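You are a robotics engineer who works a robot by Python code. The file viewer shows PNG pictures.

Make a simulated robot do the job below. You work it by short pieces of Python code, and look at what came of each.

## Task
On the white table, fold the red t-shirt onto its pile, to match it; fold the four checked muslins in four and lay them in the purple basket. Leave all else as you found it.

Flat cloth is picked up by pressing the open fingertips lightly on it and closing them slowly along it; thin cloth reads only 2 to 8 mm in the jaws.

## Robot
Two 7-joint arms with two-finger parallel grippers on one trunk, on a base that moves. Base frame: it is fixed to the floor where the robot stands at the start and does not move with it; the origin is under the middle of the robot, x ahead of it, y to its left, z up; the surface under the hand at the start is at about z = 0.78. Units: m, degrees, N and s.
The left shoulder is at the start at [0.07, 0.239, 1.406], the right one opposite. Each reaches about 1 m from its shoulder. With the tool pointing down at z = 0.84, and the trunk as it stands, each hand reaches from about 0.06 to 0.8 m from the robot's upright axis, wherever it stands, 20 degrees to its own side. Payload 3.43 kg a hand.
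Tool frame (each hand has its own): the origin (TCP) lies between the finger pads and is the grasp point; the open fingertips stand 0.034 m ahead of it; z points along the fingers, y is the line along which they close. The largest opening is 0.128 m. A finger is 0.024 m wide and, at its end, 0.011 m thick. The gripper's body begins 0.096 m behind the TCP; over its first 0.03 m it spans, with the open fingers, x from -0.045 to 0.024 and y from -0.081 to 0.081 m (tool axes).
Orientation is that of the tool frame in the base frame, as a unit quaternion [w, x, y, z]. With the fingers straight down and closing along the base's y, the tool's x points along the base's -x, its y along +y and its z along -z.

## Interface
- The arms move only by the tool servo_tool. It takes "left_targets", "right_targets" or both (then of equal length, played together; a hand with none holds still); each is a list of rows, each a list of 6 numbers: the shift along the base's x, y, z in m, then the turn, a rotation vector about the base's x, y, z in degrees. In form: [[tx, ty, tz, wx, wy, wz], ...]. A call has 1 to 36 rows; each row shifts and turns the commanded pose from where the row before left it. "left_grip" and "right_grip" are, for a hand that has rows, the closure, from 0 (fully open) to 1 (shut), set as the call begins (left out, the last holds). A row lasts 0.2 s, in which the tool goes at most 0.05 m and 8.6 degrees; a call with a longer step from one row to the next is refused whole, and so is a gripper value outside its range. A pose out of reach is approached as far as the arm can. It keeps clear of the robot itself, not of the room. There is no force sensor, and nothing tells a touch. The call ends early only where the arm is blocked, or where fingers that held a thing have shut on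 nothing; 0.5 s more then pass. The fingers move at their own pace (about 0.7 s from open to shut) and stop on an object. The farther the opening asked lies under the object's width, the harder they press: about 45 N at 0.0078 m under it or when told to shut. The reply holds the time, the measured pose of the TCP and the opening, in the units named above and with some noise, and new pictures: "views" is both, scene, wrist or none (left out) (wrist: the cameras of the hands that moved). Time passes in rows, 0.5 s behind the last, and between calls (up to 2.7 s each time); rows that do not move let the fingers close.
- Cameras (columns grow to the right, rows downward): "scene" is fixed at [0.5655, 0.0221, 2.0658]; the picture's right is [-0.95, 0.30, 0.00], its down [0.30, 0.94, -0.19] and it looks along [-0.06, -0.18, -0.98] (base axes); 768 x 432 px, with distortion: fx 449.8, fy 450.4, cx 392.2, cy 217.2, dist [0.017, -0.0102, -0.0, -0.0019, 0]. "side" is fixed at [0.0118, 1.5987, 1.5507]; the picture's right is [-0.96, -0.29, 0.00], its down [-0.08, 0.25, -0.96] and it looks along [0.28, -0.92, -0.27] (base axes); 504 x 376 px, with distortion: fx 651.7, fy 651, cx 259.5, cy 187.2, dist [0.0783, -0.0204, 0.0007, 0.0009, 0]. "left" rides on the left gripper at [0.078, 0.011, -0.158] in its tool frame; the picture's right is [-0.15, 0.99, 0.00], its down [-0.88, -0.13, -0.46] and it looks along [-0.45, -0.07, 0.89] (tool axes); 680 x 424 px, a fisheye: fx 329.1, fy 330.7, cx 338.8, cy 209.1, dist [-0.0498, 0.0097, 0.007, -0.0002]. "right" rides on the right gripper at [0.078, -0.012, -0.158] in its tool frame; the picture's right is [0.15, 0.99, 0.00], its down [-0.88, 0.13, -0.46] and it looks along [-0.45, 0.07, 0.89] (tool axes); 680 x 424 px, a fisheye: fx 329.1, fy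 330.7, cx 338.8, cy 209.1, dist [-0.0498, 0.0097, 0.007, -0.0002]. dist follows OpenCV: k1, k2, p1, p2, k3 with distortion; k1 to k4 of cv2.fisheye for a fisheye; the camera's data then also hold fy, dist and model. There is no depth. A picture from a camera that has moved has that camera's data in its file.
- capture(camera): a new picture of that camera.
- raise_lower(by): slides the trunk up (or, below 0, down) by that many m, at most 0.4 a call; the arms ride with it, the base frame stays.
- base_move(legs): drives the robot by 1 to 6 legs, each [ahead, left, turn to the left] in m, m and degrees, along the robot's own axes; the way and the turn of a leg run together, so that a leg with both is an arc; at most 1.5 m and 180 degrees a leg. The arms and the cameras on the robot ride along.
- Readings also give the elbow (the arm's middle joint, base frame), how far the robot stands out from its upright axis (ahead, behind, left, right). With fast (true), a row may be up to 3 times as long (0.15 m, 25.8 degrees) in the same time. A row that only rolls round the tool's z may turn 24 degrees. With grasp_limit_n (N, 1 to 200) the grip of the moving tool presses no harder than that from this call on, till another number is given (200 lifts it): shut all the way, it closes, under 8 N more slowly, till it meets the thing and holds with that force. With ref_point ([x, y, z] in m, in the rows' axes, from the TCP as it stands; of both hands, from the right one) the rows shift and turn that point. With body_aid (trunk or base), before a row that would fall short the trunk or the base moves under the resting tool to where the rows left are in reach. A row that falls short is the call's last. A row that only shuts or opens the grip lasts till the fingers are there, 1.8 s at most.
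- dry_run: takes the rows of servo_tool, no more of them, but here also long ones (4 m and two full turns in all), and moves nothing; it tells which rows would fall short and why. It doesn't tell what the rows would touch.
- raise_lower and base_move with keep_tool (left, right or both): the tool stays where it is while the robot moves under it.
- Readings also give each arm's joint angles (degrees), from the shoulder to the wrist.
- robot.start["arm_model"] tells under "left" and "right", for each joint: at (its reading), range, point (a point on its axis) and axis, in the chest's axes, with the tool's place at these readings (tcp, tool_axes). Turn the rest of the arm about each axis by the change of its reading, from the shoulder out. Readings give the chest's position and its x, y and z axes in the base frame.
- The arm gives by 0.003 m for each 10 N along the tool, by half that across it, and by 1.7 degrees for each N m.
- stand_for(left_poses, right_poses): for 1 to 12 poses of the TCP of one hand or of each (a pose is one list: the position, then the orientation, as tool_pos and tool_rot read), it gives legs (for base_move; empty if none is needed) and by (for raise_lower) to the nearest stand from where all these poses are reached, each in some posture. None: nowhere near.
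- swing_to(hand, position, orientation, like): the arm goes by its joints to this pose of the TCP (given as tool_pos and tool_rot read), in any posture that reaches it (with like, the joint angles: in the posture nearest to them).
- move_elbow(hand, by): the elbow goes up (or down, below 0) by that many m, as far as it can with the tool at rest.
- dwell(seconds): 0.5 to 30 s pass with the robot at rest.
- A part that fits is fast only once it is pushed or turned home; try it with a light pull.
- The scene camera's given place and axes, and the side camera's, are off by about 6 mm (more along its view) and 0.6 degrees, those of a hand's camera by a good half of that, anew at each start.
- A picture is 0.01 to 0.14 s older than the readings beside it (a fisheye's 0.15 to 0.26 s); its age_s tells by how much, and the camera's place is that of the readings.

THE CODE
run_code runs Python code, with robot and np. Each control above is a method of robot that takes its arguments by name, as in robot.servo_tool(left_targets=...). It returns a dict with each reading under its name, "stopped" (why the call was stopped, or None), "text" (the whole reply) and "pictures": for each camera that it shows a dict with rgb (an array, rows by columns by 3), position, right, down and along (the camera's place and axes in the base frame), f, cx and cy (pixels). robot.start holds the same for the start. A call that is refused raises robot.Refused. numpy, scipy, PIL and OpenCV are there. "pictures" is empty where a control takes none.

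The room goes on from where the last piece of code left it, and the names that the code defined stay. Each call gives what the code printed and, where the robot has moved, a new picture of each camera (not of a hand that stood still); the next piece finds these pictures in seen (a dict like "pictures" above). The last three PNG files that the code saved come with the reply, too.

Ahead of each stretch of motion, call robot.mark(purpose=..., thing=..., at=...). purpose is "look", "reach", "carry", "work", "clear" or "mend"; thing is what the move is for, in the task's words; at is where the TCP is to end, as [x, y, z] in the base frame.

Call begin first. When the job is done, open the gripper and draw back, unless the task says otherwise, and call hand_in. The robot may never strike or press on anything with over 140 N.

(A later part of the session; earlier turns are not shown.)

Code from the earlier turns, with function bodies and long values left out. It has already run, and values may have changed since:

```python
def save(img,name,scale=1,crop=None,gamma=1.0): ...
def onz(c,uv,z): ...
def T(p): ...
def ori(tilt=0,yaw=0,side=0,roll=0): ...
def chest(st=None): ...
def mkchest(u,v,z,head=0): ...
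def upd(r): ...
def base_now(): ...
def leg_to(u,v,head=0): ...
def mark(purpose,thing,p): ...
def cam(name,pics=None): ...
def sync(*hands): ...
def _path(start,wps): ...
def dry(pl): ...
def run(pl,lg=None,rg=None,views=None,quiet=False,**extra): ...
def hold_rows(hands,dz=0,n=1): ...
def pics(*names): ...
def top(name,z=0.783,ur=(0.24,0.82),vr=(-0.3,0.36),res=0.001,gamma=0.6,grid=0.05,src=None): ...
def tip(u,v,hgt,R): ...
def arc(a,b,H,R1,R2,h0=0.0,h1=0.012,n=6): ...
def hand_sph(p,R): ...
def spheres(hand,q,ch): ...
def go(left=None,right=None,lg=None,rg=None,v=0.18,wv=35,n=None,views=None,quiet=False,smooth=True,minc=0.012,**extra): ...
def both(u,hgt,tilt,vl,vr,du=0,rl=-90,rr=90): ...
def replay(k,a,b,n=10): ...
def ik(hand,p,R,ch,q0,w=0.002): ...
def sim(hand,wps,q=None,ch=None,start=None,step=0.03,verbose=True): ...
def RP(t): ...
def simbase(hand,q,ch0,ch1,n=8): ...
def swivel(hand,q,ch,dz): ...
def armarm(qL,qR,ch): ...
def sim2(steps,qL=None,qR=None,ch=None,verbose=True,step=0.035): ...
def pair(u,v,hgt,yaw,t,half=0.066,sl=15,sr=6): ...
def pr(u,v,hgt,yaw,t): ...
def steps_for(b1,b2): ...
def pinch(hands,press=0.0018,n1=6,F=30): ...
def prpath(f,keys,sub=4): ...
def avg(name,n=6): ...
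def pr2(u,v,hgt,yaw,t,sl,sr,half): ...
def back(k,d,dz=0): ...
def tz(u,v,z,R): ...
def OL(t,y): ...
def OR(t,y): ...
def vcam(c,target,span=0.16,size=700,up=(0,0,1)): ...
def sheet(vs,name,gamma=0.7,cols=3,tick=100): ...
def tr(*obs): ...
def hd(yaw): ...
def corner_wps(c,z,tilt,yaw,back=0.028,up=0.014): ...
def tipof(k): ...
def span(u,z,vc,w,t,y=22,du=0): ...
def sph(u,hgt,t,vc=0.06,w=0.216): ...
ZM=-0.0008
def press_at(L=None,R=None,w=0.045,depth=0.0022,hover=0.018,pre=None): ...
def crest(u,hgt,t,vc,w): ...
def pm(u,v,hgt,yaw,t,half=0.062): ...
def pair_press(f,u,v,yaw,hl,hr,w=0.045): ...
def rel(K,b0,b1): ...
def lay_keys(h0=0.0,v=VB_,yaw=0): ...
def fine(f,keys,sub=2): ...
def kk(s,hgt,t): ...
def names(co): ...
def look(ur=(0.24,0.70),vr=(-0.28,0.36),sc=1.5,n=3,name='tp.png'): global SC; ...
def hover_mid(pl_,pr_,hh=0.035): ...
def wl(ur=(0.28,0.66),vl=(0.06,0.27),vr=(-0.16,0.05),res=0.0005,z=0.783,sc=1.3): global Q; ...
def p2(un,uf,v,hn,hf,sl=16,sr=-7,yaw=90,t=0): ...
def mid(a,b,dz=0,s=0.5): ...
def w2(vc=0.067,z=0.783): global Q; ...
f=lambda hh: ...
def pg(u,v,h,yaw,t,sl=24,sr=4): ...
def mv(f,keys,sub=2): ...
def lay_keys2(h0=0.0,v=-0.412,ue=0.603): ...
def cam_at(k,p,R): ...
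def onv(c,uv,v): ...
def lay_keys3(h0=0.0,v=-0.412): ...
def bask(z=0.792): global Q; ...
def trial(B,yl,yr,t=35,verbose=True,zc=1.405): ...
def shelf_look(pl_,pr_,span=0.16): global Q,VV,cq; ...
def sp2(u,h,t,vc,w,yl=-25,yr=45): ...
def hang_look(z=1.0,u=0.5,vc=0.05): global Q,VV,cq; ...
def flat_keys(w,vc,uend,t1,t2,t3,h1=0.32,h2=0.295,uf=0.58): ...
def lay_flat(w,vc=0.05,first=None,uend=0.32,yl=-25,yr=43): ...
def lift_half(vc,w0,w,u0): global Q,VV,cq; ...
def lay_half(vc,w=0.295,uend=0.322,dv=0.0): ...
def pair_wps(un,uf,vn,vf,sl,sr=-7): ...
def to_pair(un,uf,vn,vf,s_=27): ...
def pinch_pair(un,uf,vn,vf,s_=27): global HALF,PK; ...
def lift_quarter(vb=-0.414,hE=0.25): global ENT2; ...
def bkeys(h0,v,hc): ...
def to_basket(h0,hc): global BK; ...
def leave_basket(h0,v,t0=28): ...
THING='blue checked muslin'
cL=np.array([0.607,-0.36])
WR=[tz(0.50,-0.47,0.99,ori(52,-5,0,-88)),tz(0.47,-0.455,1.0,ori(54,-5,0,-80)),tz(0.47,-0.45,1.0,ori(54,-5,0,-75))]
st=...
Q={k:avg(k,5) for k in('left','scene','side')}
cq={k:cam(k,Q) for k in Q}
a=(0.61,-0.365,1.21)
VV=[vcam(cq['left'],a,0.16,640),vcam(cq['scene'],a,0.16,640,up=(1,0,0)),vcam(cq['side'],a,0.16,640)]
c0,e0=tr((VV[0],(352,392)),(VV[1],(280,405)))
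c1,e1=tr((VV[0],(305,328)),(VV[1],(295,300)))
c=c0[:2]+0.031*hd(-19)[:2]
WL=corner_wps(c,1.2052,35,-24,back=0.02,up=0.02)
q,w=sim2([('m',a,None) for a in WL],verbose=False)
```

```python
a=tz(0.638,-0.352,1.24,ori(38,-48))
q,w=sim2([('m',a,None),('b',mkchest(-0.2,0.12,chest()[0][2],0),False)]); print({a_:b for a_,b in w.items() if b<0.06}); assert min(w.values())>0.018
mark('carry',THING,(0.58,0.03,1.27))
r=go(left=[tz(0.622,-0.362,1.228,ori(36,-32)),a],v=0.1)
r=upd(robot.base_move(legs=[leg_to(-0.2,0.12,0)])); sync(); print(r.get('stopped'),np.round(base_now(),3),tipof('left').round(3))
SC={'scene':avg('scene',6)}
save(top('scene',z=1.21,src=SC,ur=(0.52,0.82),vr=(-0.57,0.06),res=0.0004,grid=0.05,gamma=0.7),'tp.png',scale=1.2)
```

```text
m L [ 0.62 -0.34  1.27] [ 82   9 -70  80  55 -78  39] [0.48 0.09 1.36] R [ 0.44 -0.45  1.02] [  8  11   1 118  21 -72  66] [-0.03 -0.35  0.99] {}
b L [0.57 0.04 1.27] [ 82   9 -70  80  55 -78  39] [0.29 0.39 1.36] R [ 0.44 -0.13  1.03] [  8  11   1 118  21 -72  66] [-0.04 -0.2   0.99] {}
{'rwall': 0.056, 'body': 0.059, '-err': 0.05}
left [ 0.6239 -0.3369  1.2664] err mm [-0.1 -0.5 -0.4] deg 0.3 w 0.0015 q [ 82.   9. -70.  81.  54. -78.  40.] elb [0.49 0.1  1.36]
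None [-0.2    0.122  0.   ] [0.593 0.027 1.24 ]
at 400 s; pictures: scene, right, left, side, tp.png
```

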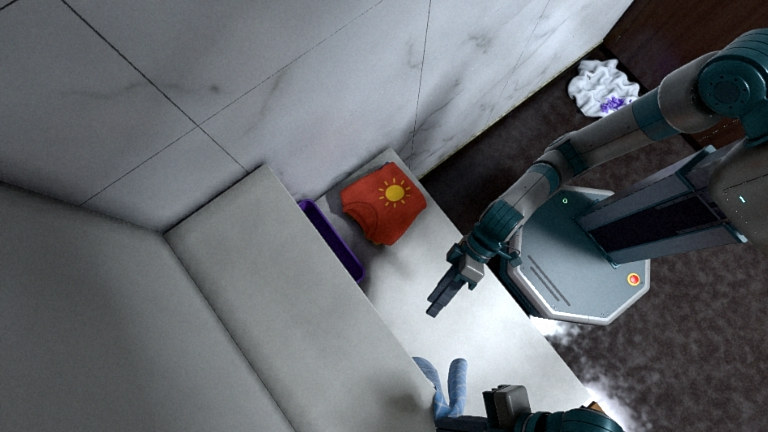

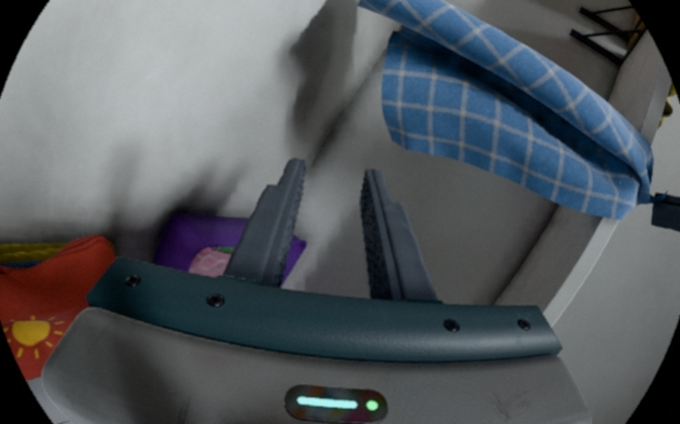

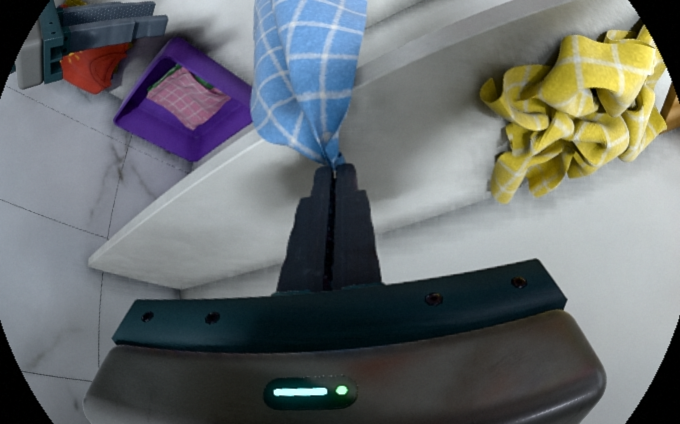

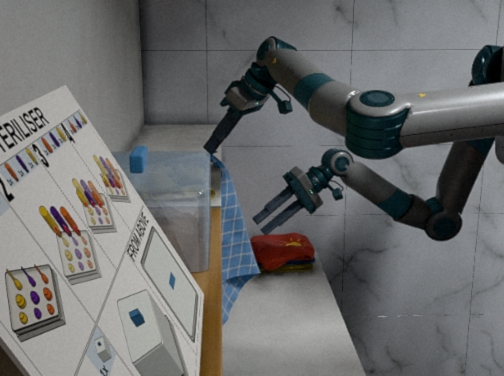

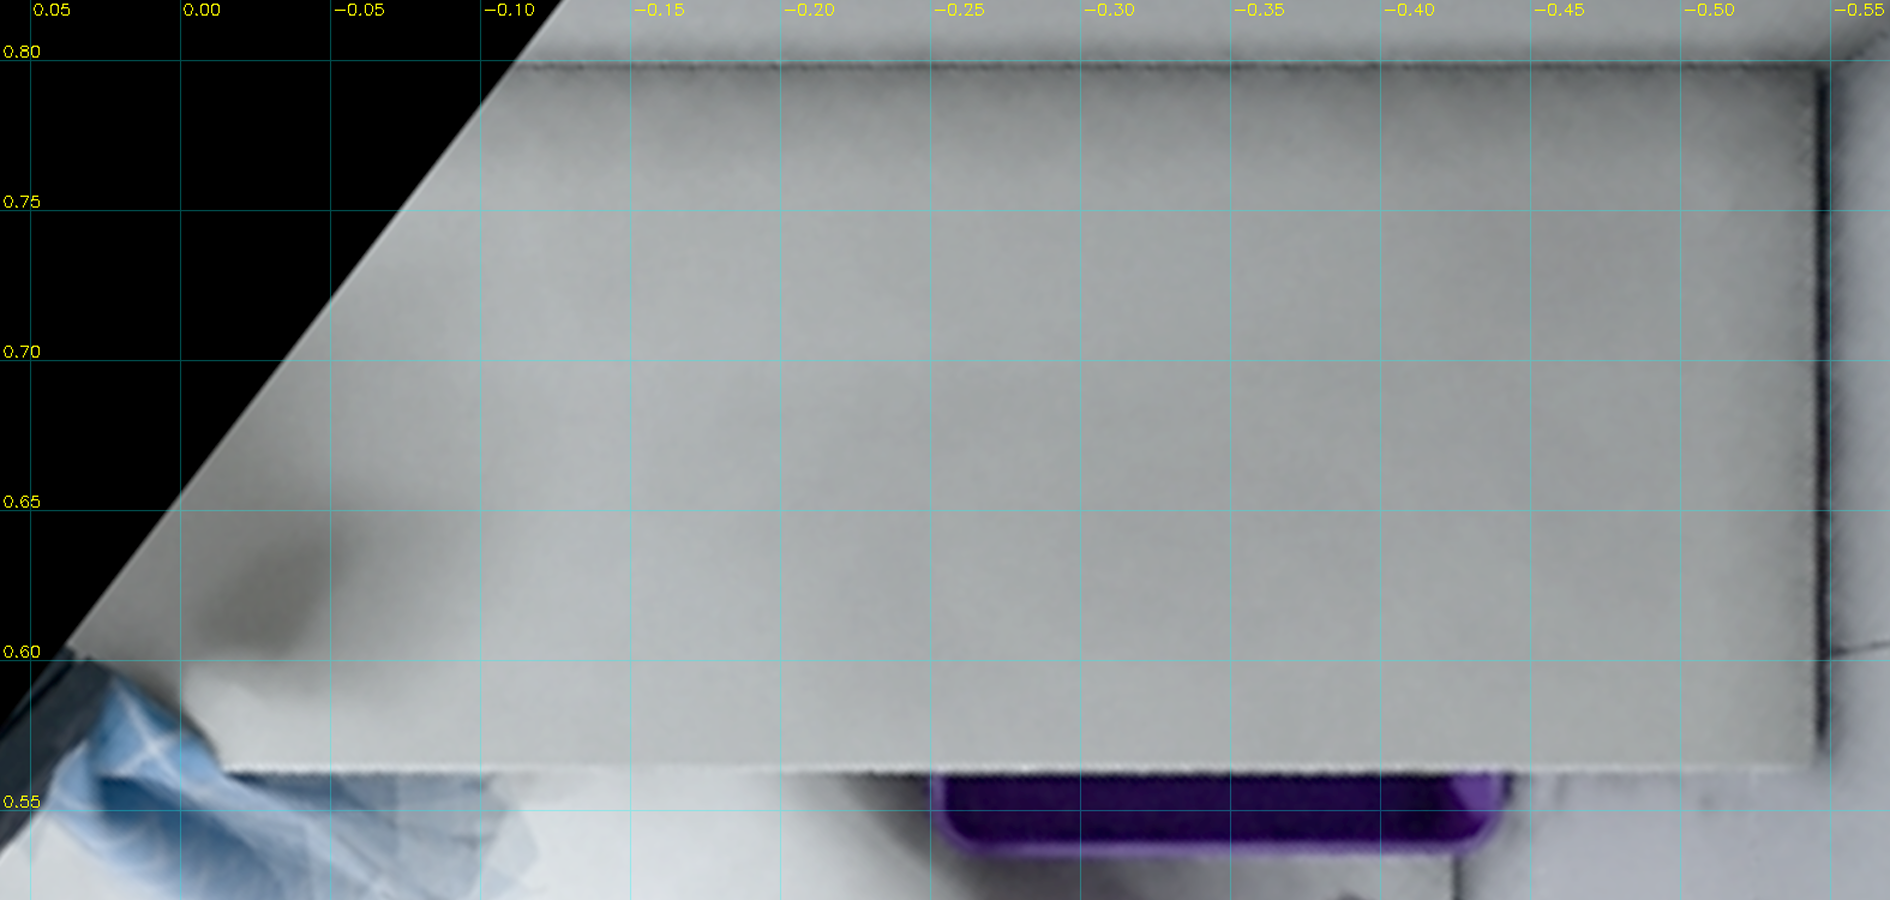

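```python
r=upd(robot.dwell(seconds=1.0))
Q={k:avg(k,4) for k in('left','right','scene','side')}; cq={k:cam(k,Q) for k in Q}
a=(0.54,0.0,0.98)
VV=[vcam(cq['right'],a,0.5,640),vcam(cq['scene'],a,0.4,640,up=(1,0,0)),vcam(cq['side'],a,0.55,640)]
sheet(VV,'v.png',cols=3,gamma=0.65)
```

```text
at 405 s; pictures: scene, side, v.png
```

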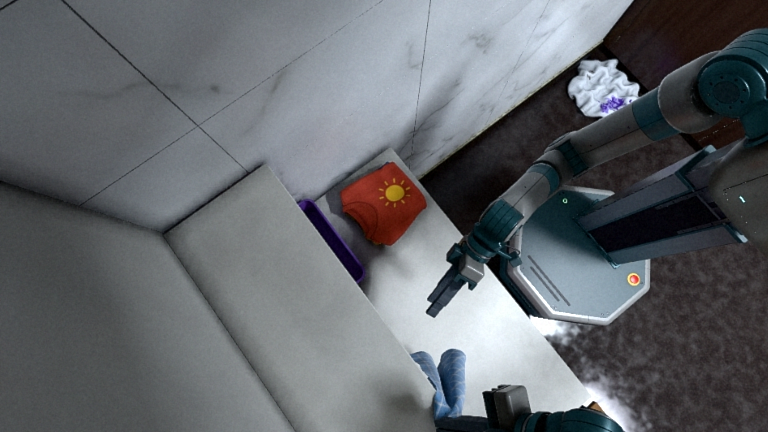

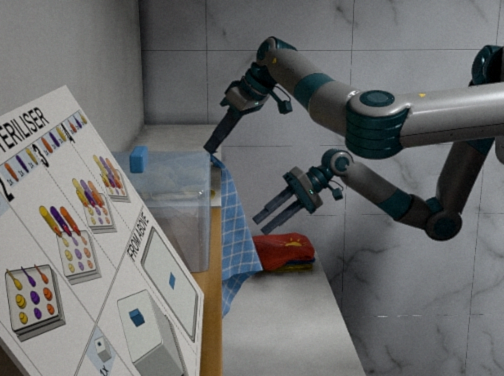

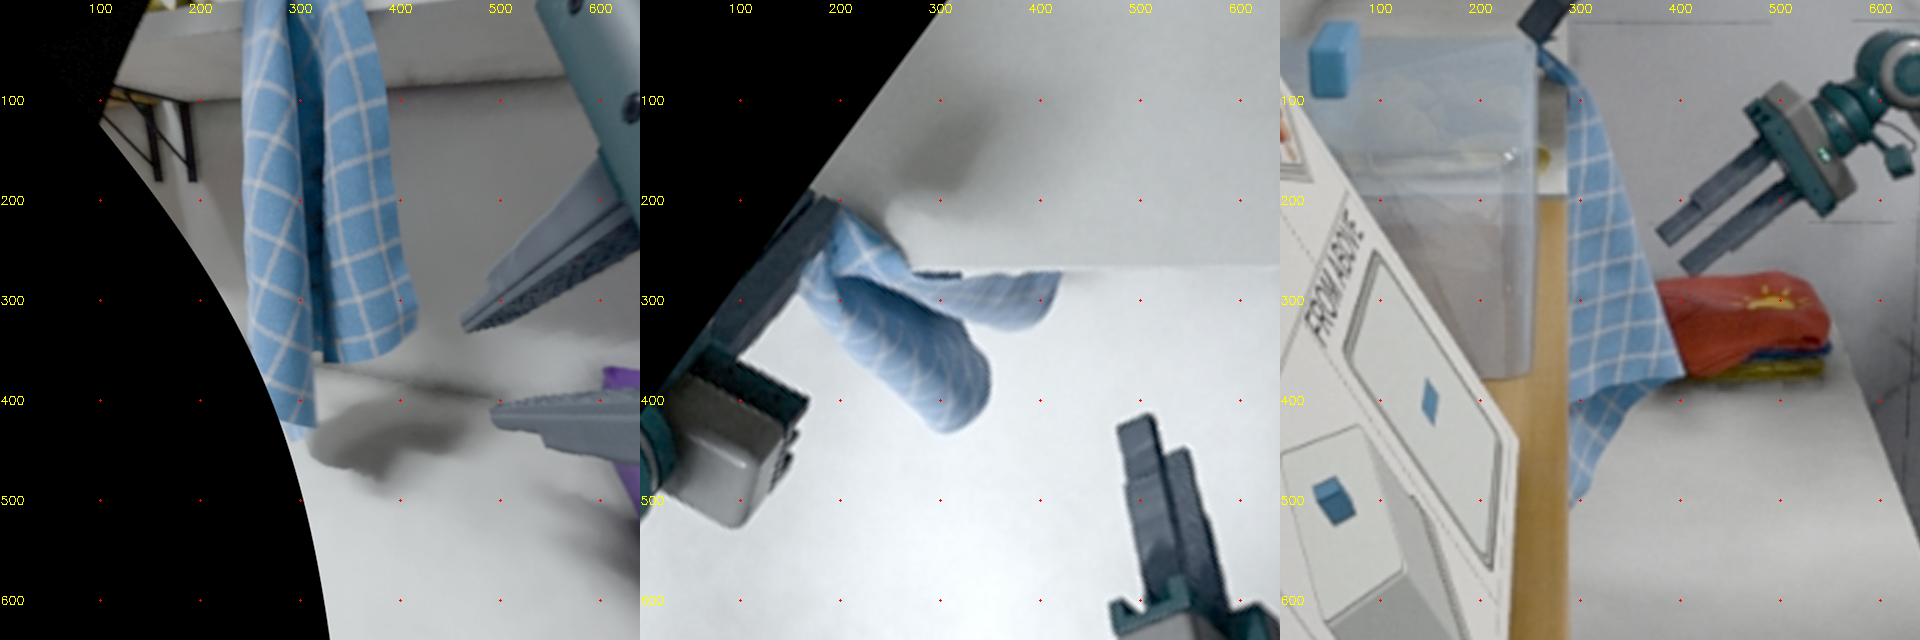

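```python
WL=[tz(0.535,0.035,1.245,ori(42,-28)),tz(0.505,0.05,1.13,ori(45,-28)),tz(0.45,0.12,1.02,ori(42,-28)),tz(0.385,0.19,0.93,ori(38,-28))]
q,w=sim2([('m',a,None) for a in WL]); print({a_:b for a_,b in w.items() if b<0.06}); assert min(w.values())>0.018
mark('mend',THING,WL[-1][0])
r=go(left=WL,v=0.16)
Q={k:avg(k,4) for k in('left','right','scene','side')}; cq={k:cam(k,Q) for k in Q}
a=(0.50,0.02,0.80)
VV=[vcam(cq['right'],a,0.36,640),vcam(cq['scene'],a,0.36,640,up=(1,0,0)),vcam(cq['left'],a,0.36,640)]
sheet(VV,'v.png',cols=3,gamma=0.65)
```

```text
m L [0.51 0.05 1.27] [ 80  14 -70  97  50 -81  50] [0.29 0.43 1.34] R [ 0.44 -0.13  1.02] [  8  10   1 118  21 -72  66] [-0.04 -0.2   0.99] {}
m L [0.48 0.06 1.15] [ 69  18 -76 105  35 -75  55] [0.26 0.46 1.26] R [ 0.44 -0.13  1.02] [  8  10   1 118  21 -72  66] [-0.04 -0.2   0.99] {}
m L [0.43 0.13 1.05] [ 58  28 -80 113  28 -70  57] [0.21 0.53 1.2 ] R [ 0.44 -0.13  1.02] [  8  10   1 118  21 -72  66] [-0.04 -0.2   0.99] {}
m L [0.37 0.2  0.96] [ 49  37 -84 117  21 -65  58] [0.15 0.59 1.17] R [ 0.44 -0.13  1.02] [  8  10   1 118  21 -72  66] [-0.04 -0.2   0.99] {}
{'body': 0.058, '-err': 0.05}
left [0.3662 0.2004 0.9568] err mm [-0.3  0.6  0. ] deg 0.3 w 0.0015 q [ 50.  37. -84. 118.  21. -66.  59.] elb [0.15 0.59 1.18]
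at 410 s; pictures: scene, left, side, v.png
```

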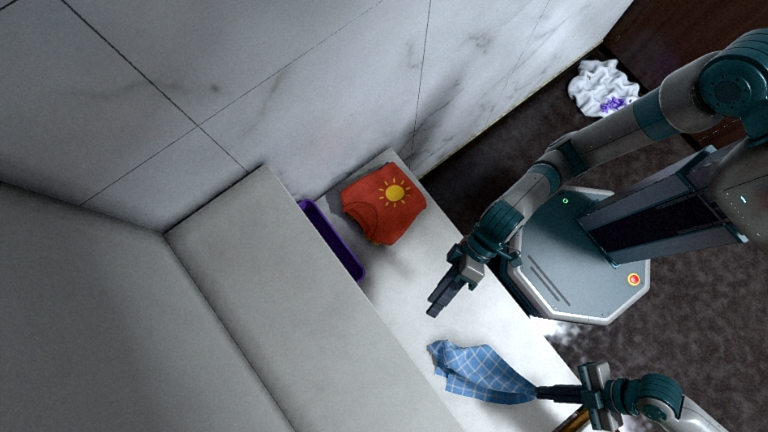

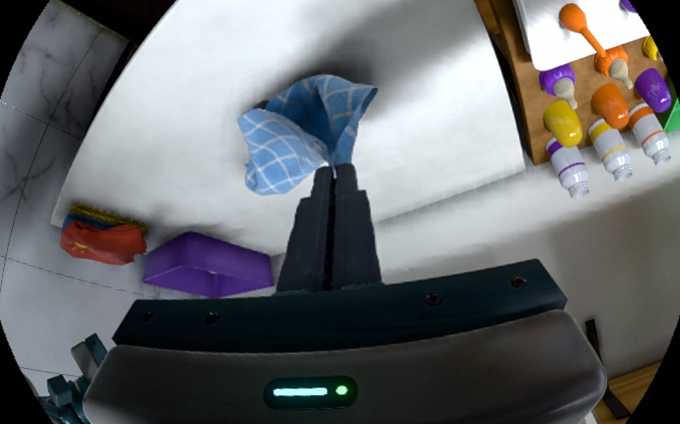

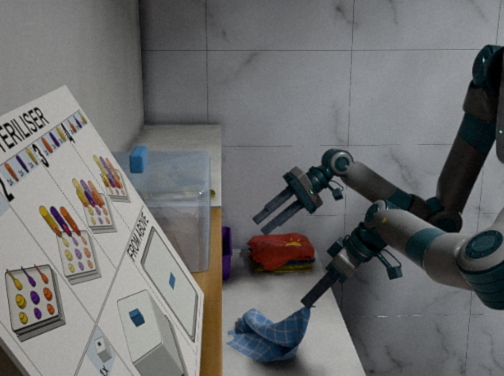

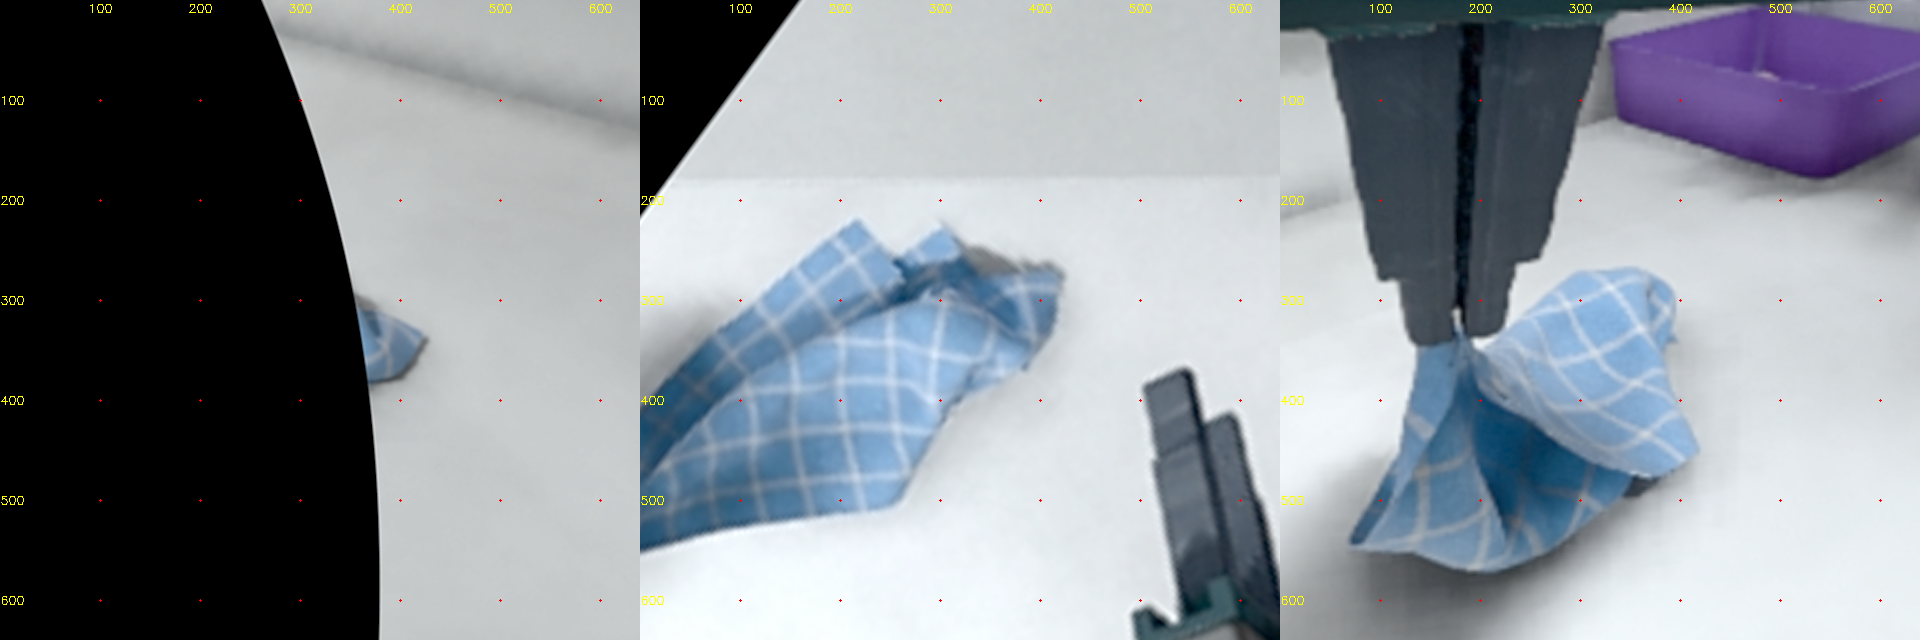

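```python
Q={k:avg(k,10) for k in('left','scene','side')}; cq={k:cam(k,Q) for k in Q}
a=(0.47,0.08,0.81)
VV=[vcam(cq['scene'],a,0.30,900,up=(1,0,0)),vcam(cq['side'],(0.47,0.08,0.84),0.30,900)]
sheet(VV,'v.png',cols=2,gamma=0.9)
V2=[vcam(cq['left'],a,0.30,900)]
sheet(V2,'l.png',cols=1,gamma=0.9)
```

```text
at 410 s; pictures: v.png, l.png
```

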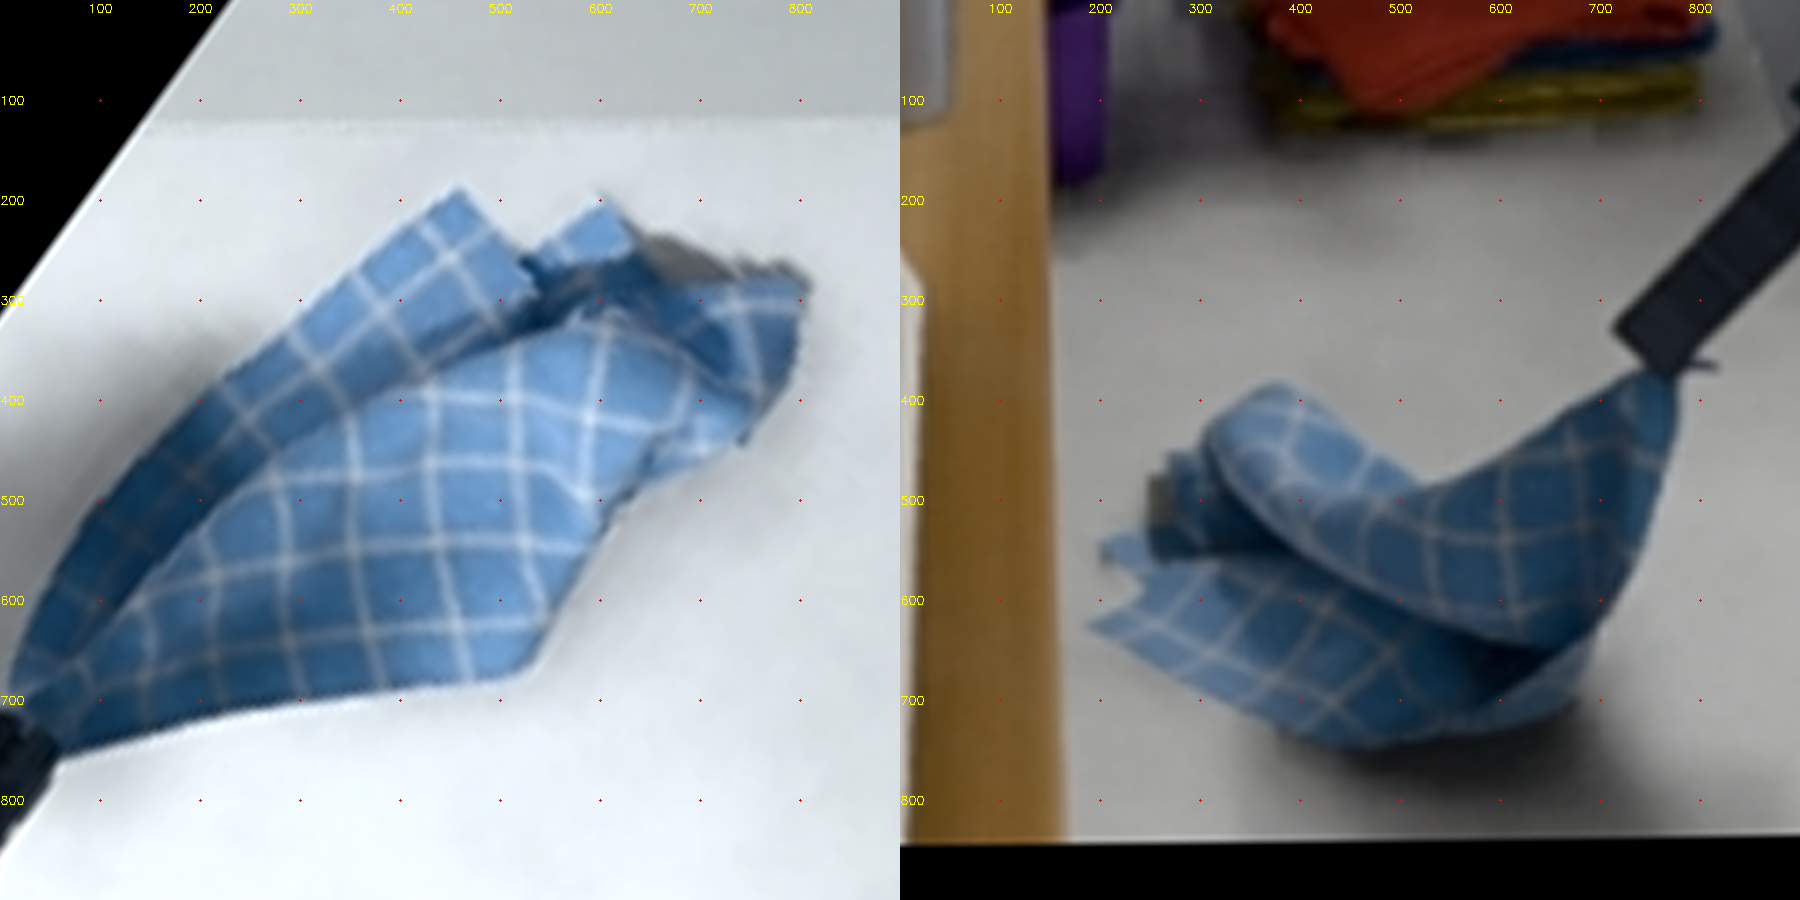

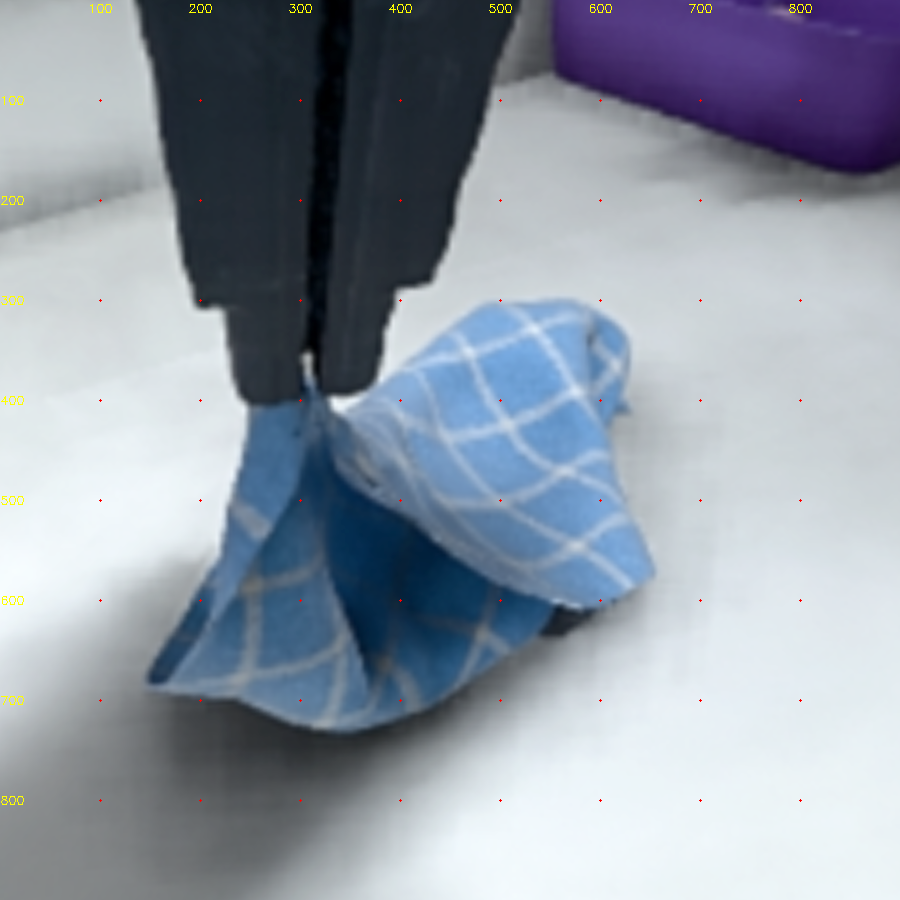

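```python
D_=T(onz(VV[0],(460,188),0.783)); print(D_, tr((VV[0],(460,188)),(VV[1],(187,628))))
RB=ori(18,8)
pD=D_[:2]-0.024*hd(-3)[:2]
WR=[tz(0.50,-0.04,0.92,ori(36,8,0,-35)),tip(pD[0]-0.002,pD[1]-0.003,0.06,RB)]
q,w=sim2([('m',None,a) for a in WR]+[('m',None,tip(*pD,0,RB)),('m',tip(0.40,0.19,0.2,ori(40,-28)),tip(0.51,0.0,0.15,ori(30,20))),('m',*sp2(0.49,0.35,42,0.05,0.27,-25,40))]); print({a_:b for a_,b in w.items() if b<0.06}); assert min(w.values())>0.018
mark('reach',THING,tip(*pD,0,RB)[0])
r=go(right=WR,rg=0.032,v=0.17,wv=42)
Q={k:avg(k,4) for k in('right',)}
save(top('right',z=0.783,src=Q,ur=(0.44,0.62),vr=(-0.02,0.17),res=0.0003,grid=0.02),'w.png',scale=1.4)
```

```text
[0.5576 0.0821 0.783 ] (array([0.5584, 0.0833, 0.7775]), [0.0008, 0.0008])
m L [0.36 0.2  0.96] [ 50  37 -84 118  21 -66  59] [0.15 0.59 1.18] R [ 0.48 -0.04  0.95] [ 21  11 -21 100   9 -81  51] [ 0.05 -0.19  1.02] {}
m L [0.36 0.2  0.96] [ 50  37 -84 118  21 -66  59] [0.15 0.59 1.18] R [0.52 0.08 0.87] [ 39   1 -37  65  15 -81  25] [ 0.16 -0.1   1.09] {}
m L [0.36 0.2  0.96] [ 50  37 -84 118  21 -66  59] [0.15 0.59 1.18] R [0.52 0.08 0.81] [ 39  -1 -38  54  14 -70  24] [ 0.16 -0.09  1.09] {}
m L [0.38 0.2  1.01] [ 54  38 -82 120  25 -68  58] [0.16 0.6  1.2 ] R [ 0.49 -0.01  0.96] [ 32  17 -34  94  24 -83  16] [ 0.11 -0.23  1.07] {}
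m L [0.47 0.19 1.16] [ 69  35 -75 115  43 -74  54] [0.22 0.58 1.28] R [ 0.47 -0.1   1.16] [ 38  34 -21 111  55 -87  -2] [ 0.12 -0.35  1.14] {}
{'-err': 0.05}
right [0.5218 0.0795 0.8741] err mm [ 0.6  0.6 -0.7] deg 0.2 w 0.0323 q [ 39.   1. -38.  66.  16. -81.  26.] elb [ 0.16 -0.11  1.09]
at 414 s; pictures: scene, right, side, w.png
```

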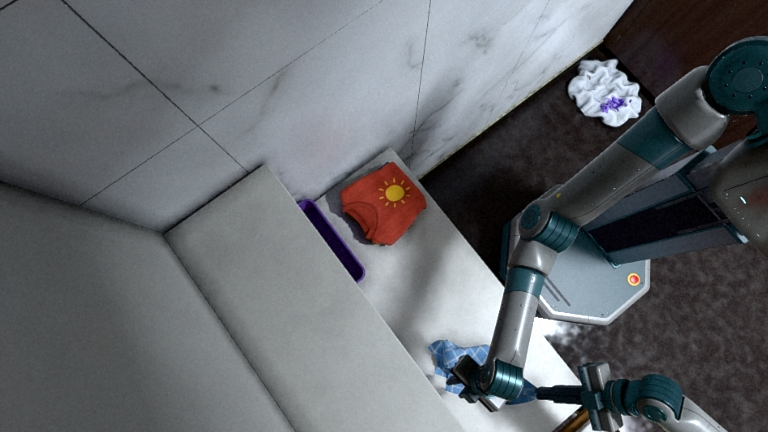

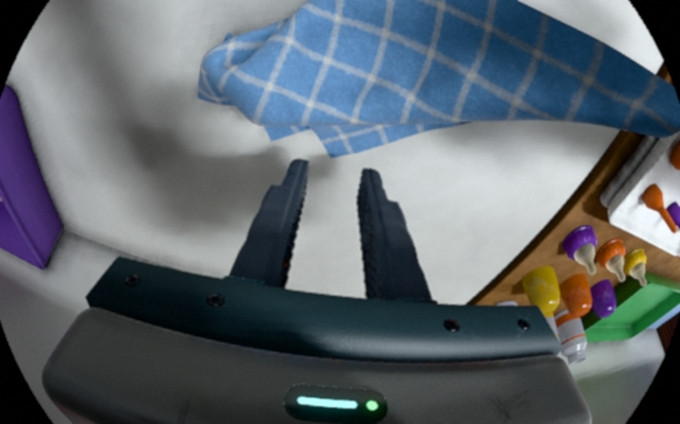

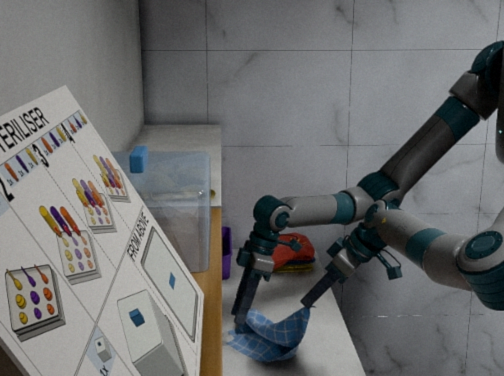

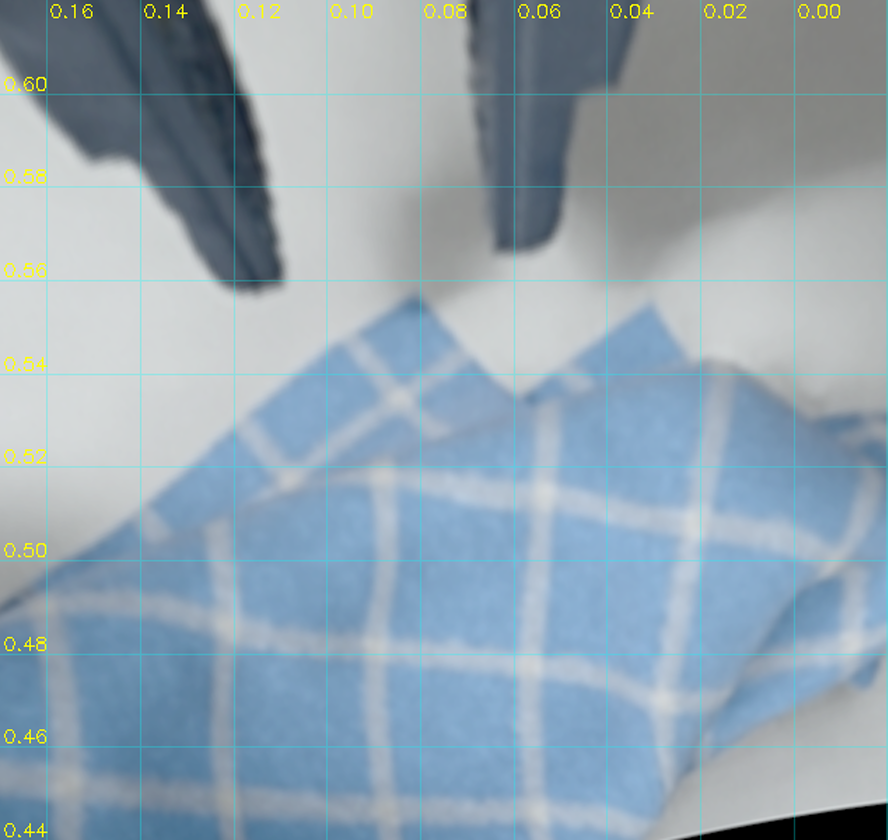

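```python
RB=ori(16,0)
r=go(right=[tip(0.542,0.087,0.03,RB),tip(0.538,0.087,0.012,RB),tip(0.537,0.087,0.0002,RB)],v=[0.08,0.06,0.04],rg=0.03)
r=pinch(['right'],F=200)
```

```text
right [0.5286 0.0875 0.8175] err mm [0.9 0.5 2.1] deg 0.4 w 0.0295 q [ 41.  -4. -37.  50.  12. -72.  32.] elb [ 0.17 -0.07  1.1 ]
mid [0.0]
right [0.5283 0.0875 0.8177] err mm [0.7 0.5 1. ] deg 0.5 w 0.0 q [ 40.  -4. -37.  50.  12. -73.  32.] elb [ 0.16 -0.07  1.1 ]
at 419 s; pictures: scene, right, side
```

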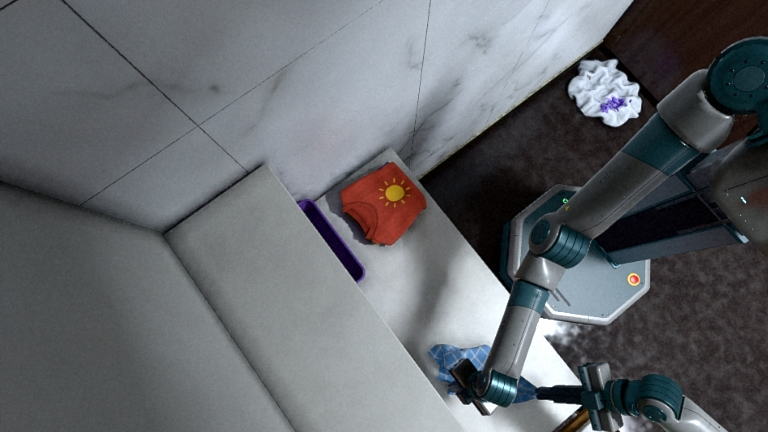

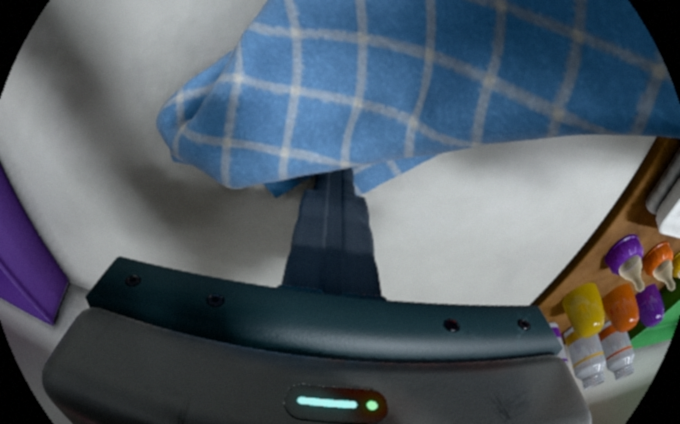

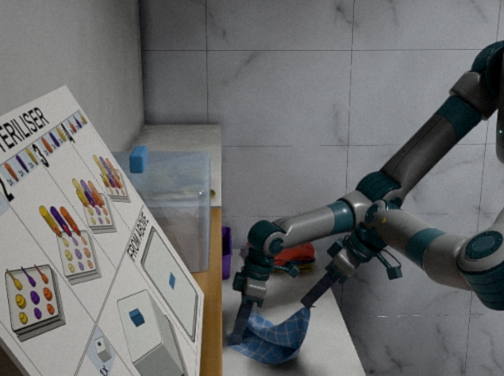

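```python
mark('mend',THING,tip(0.535,0.087,0.04,RB)[0])
r=go(right=[tip(0.539,0.087,0.012,RB),tip(0.543,0.087,0.045,RB)],v=0.08,rg=0.042)
Q={k:avg(k,4) for k in('right','side')}
save(top('right',z=0.783,src=Q,ur=(0.44,0.62),vr=(-0.02,0.17),res=0.0003,grid=0.02),'w.png',scale=1.4)
sheet([vcam(cam('side',Q),(0.53,0.085,0.80),0.14,600)],'v.png',cols=1)
```

```text
right [0.534  0.0876 0.8596] err mm [ 0.4  0.6 -0.6] deg 0.2 w 0.0422 q [ 41.  -3. -36.  57.  12. -79.  32.] elb [ 0.17 -0.08  1.1 ]
at 420 s; pictures: scene, right, side, w.png, v.png
```

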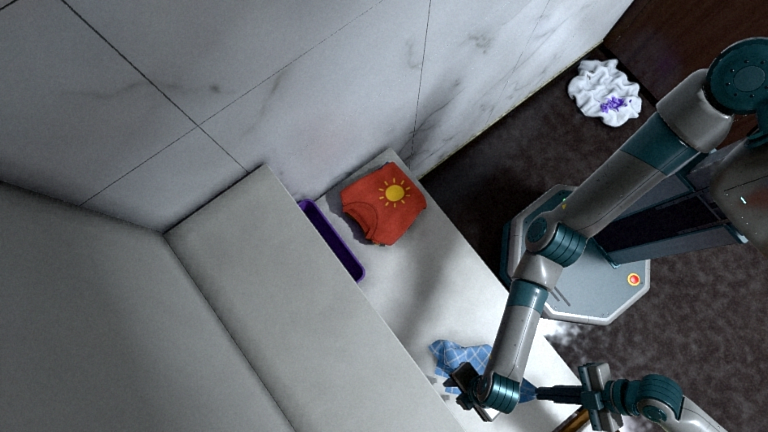

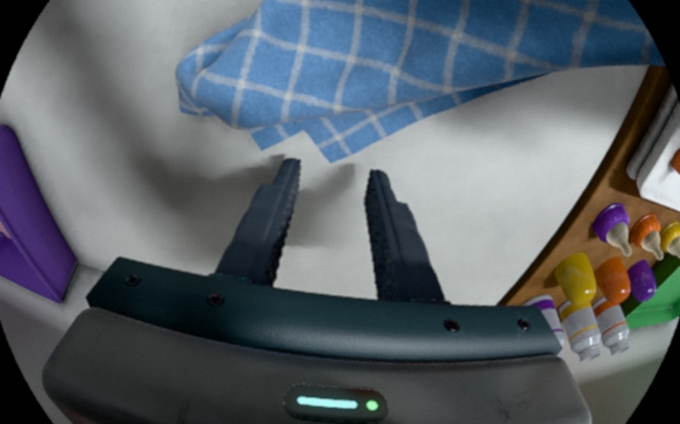

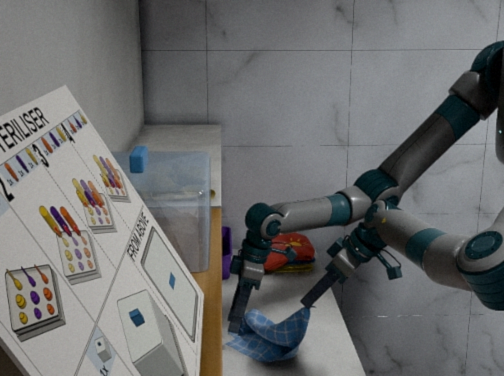

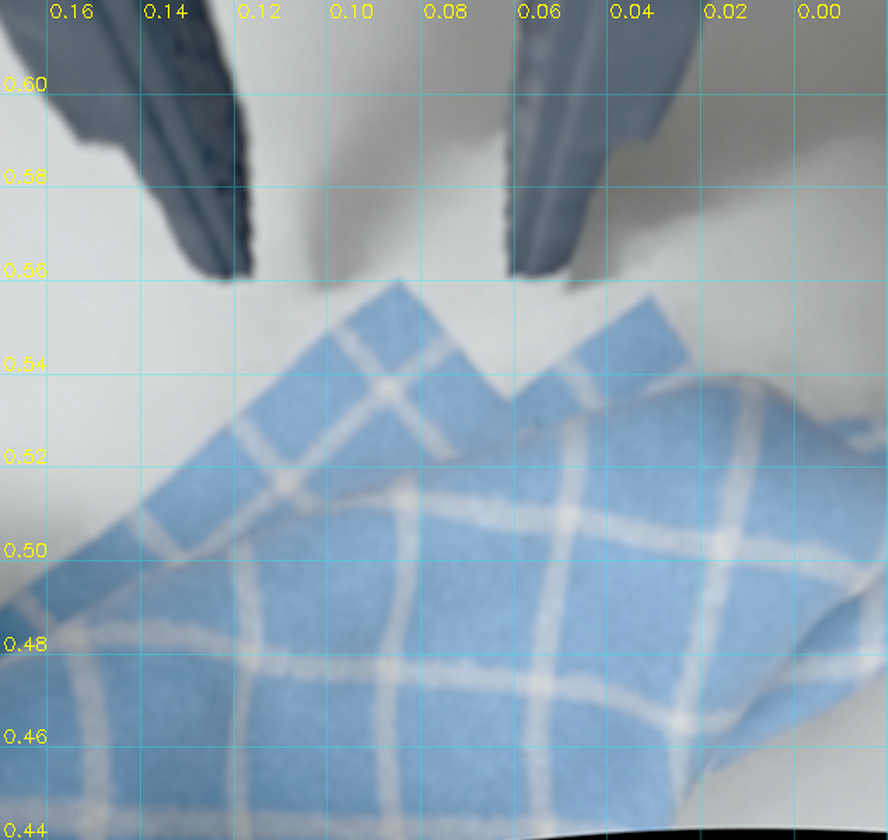

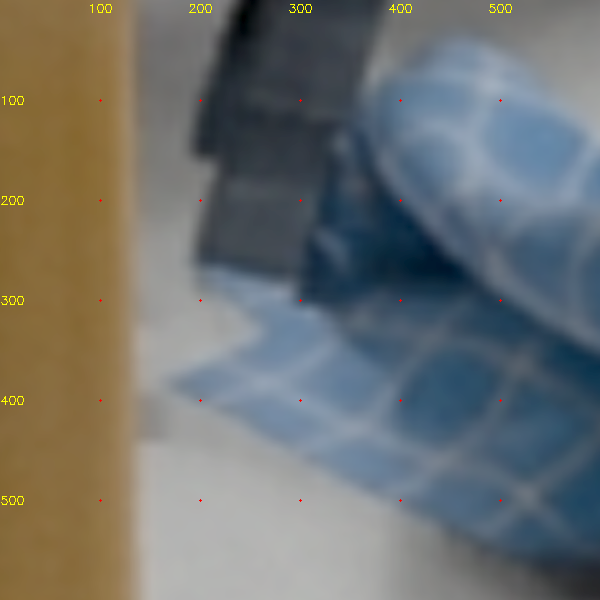

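```python
RB=ori(6,38); pD=(0.5265,0.1035)
WR=[tip(0.533,0.104,0.022,RB),tip(*pD,0.008,RB),tip(*pD,ZM+0.0011-0.0022,RB)]
q,w=sim2([('m',None,a) for a in WR],verbose=False); print({a_:b for a_,b in w.items() if b<0.06}); assert min(w.values())>0.018
r=go(right=WR,v=[0.08,0.06,0.04],rg=0.038)
r=pinch(['right'],F=200)
```

```text
{'rshelf': 0.054, '-err': 0.05}
right [0.5252 0.1023 0.8163] err mm [1.5 1.  1.9] deg 0.4 w 0.038 q [ 49.  -7. -40.  33.  27. -72. -12.] elb [ 0.21 -0.05  1.15]
mid [0.0023]
right [0.5258 0.1023 0.8163] err mm [2.1 1.  0.8] deg 0.4 w 0.0017 q [ 49.  -7. -40.  33.  27. -72. -11.] elb [ 0.21 -0.05  1.15]
at 427 s; pictures: scene, right, side
```

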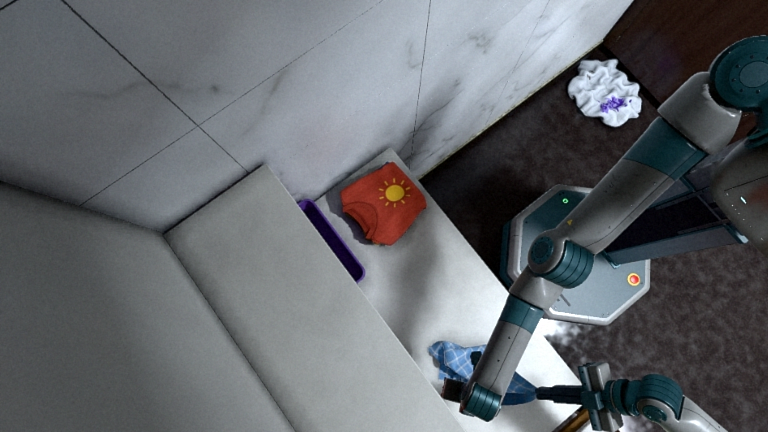

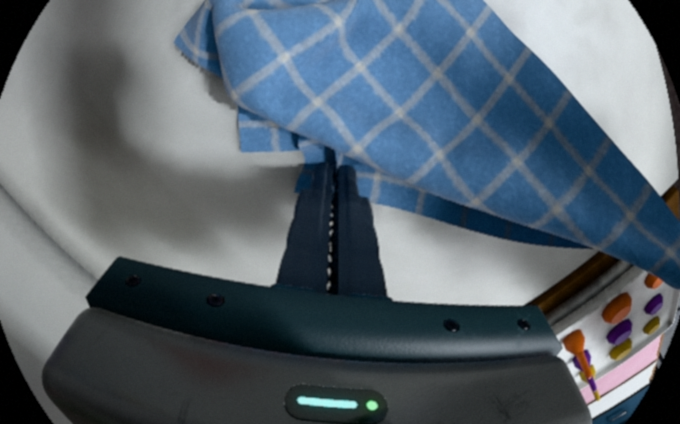

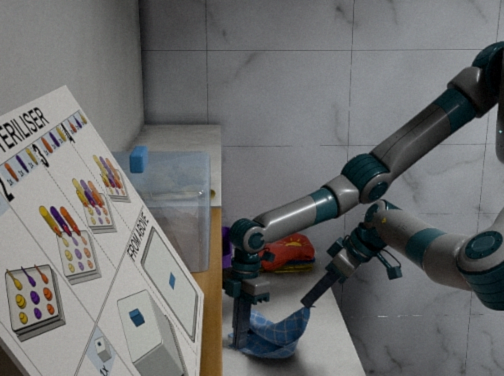

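```python
e=sp2(0.485,0.36,44,0.05,0.25,-25,35)
WL=[tip(0.39,0.195,0.165,ori(38,-28)),tip(0.42,0.19,0.23,ori(40,-27)),e[0]]
WR=[tip(0.515,0.075,0.07,ori(16,36)),tip(0.49,-0.02,0.19,ori(32,35)),e[1]]
q,w=sim2([('m',a,b) for a,b in zip(WL,WR)],verbose=False); print({a_:b for a_,b in w.items() if b<0.06}); assert min(w.values())>0.018
mark('carry',THING,e[0][0])
r=go(left=WL,right=WR,v=0.17)
hang_look()
```

```text
{'-err': 0.05}
left [0.4642 0.1859 1.167 ] err mm [0.6 1.  0. ] deg 0.1 w 0.0015 q [ 69.  34. -74. 118.  40. -75.  56.] elb [0.22 0.58 1.28]
right [ 0.4661 -0.0883  1.1667] err mm [ 0.5  0.2 -0.3] deg 0.2 w 0.0017 q [ 36.  30. -18. 116.  49. -90.   3.] elb [ 0.11 -0.33  1.12]
at 432 s; pictures: scene, right, left, side, v.png
```

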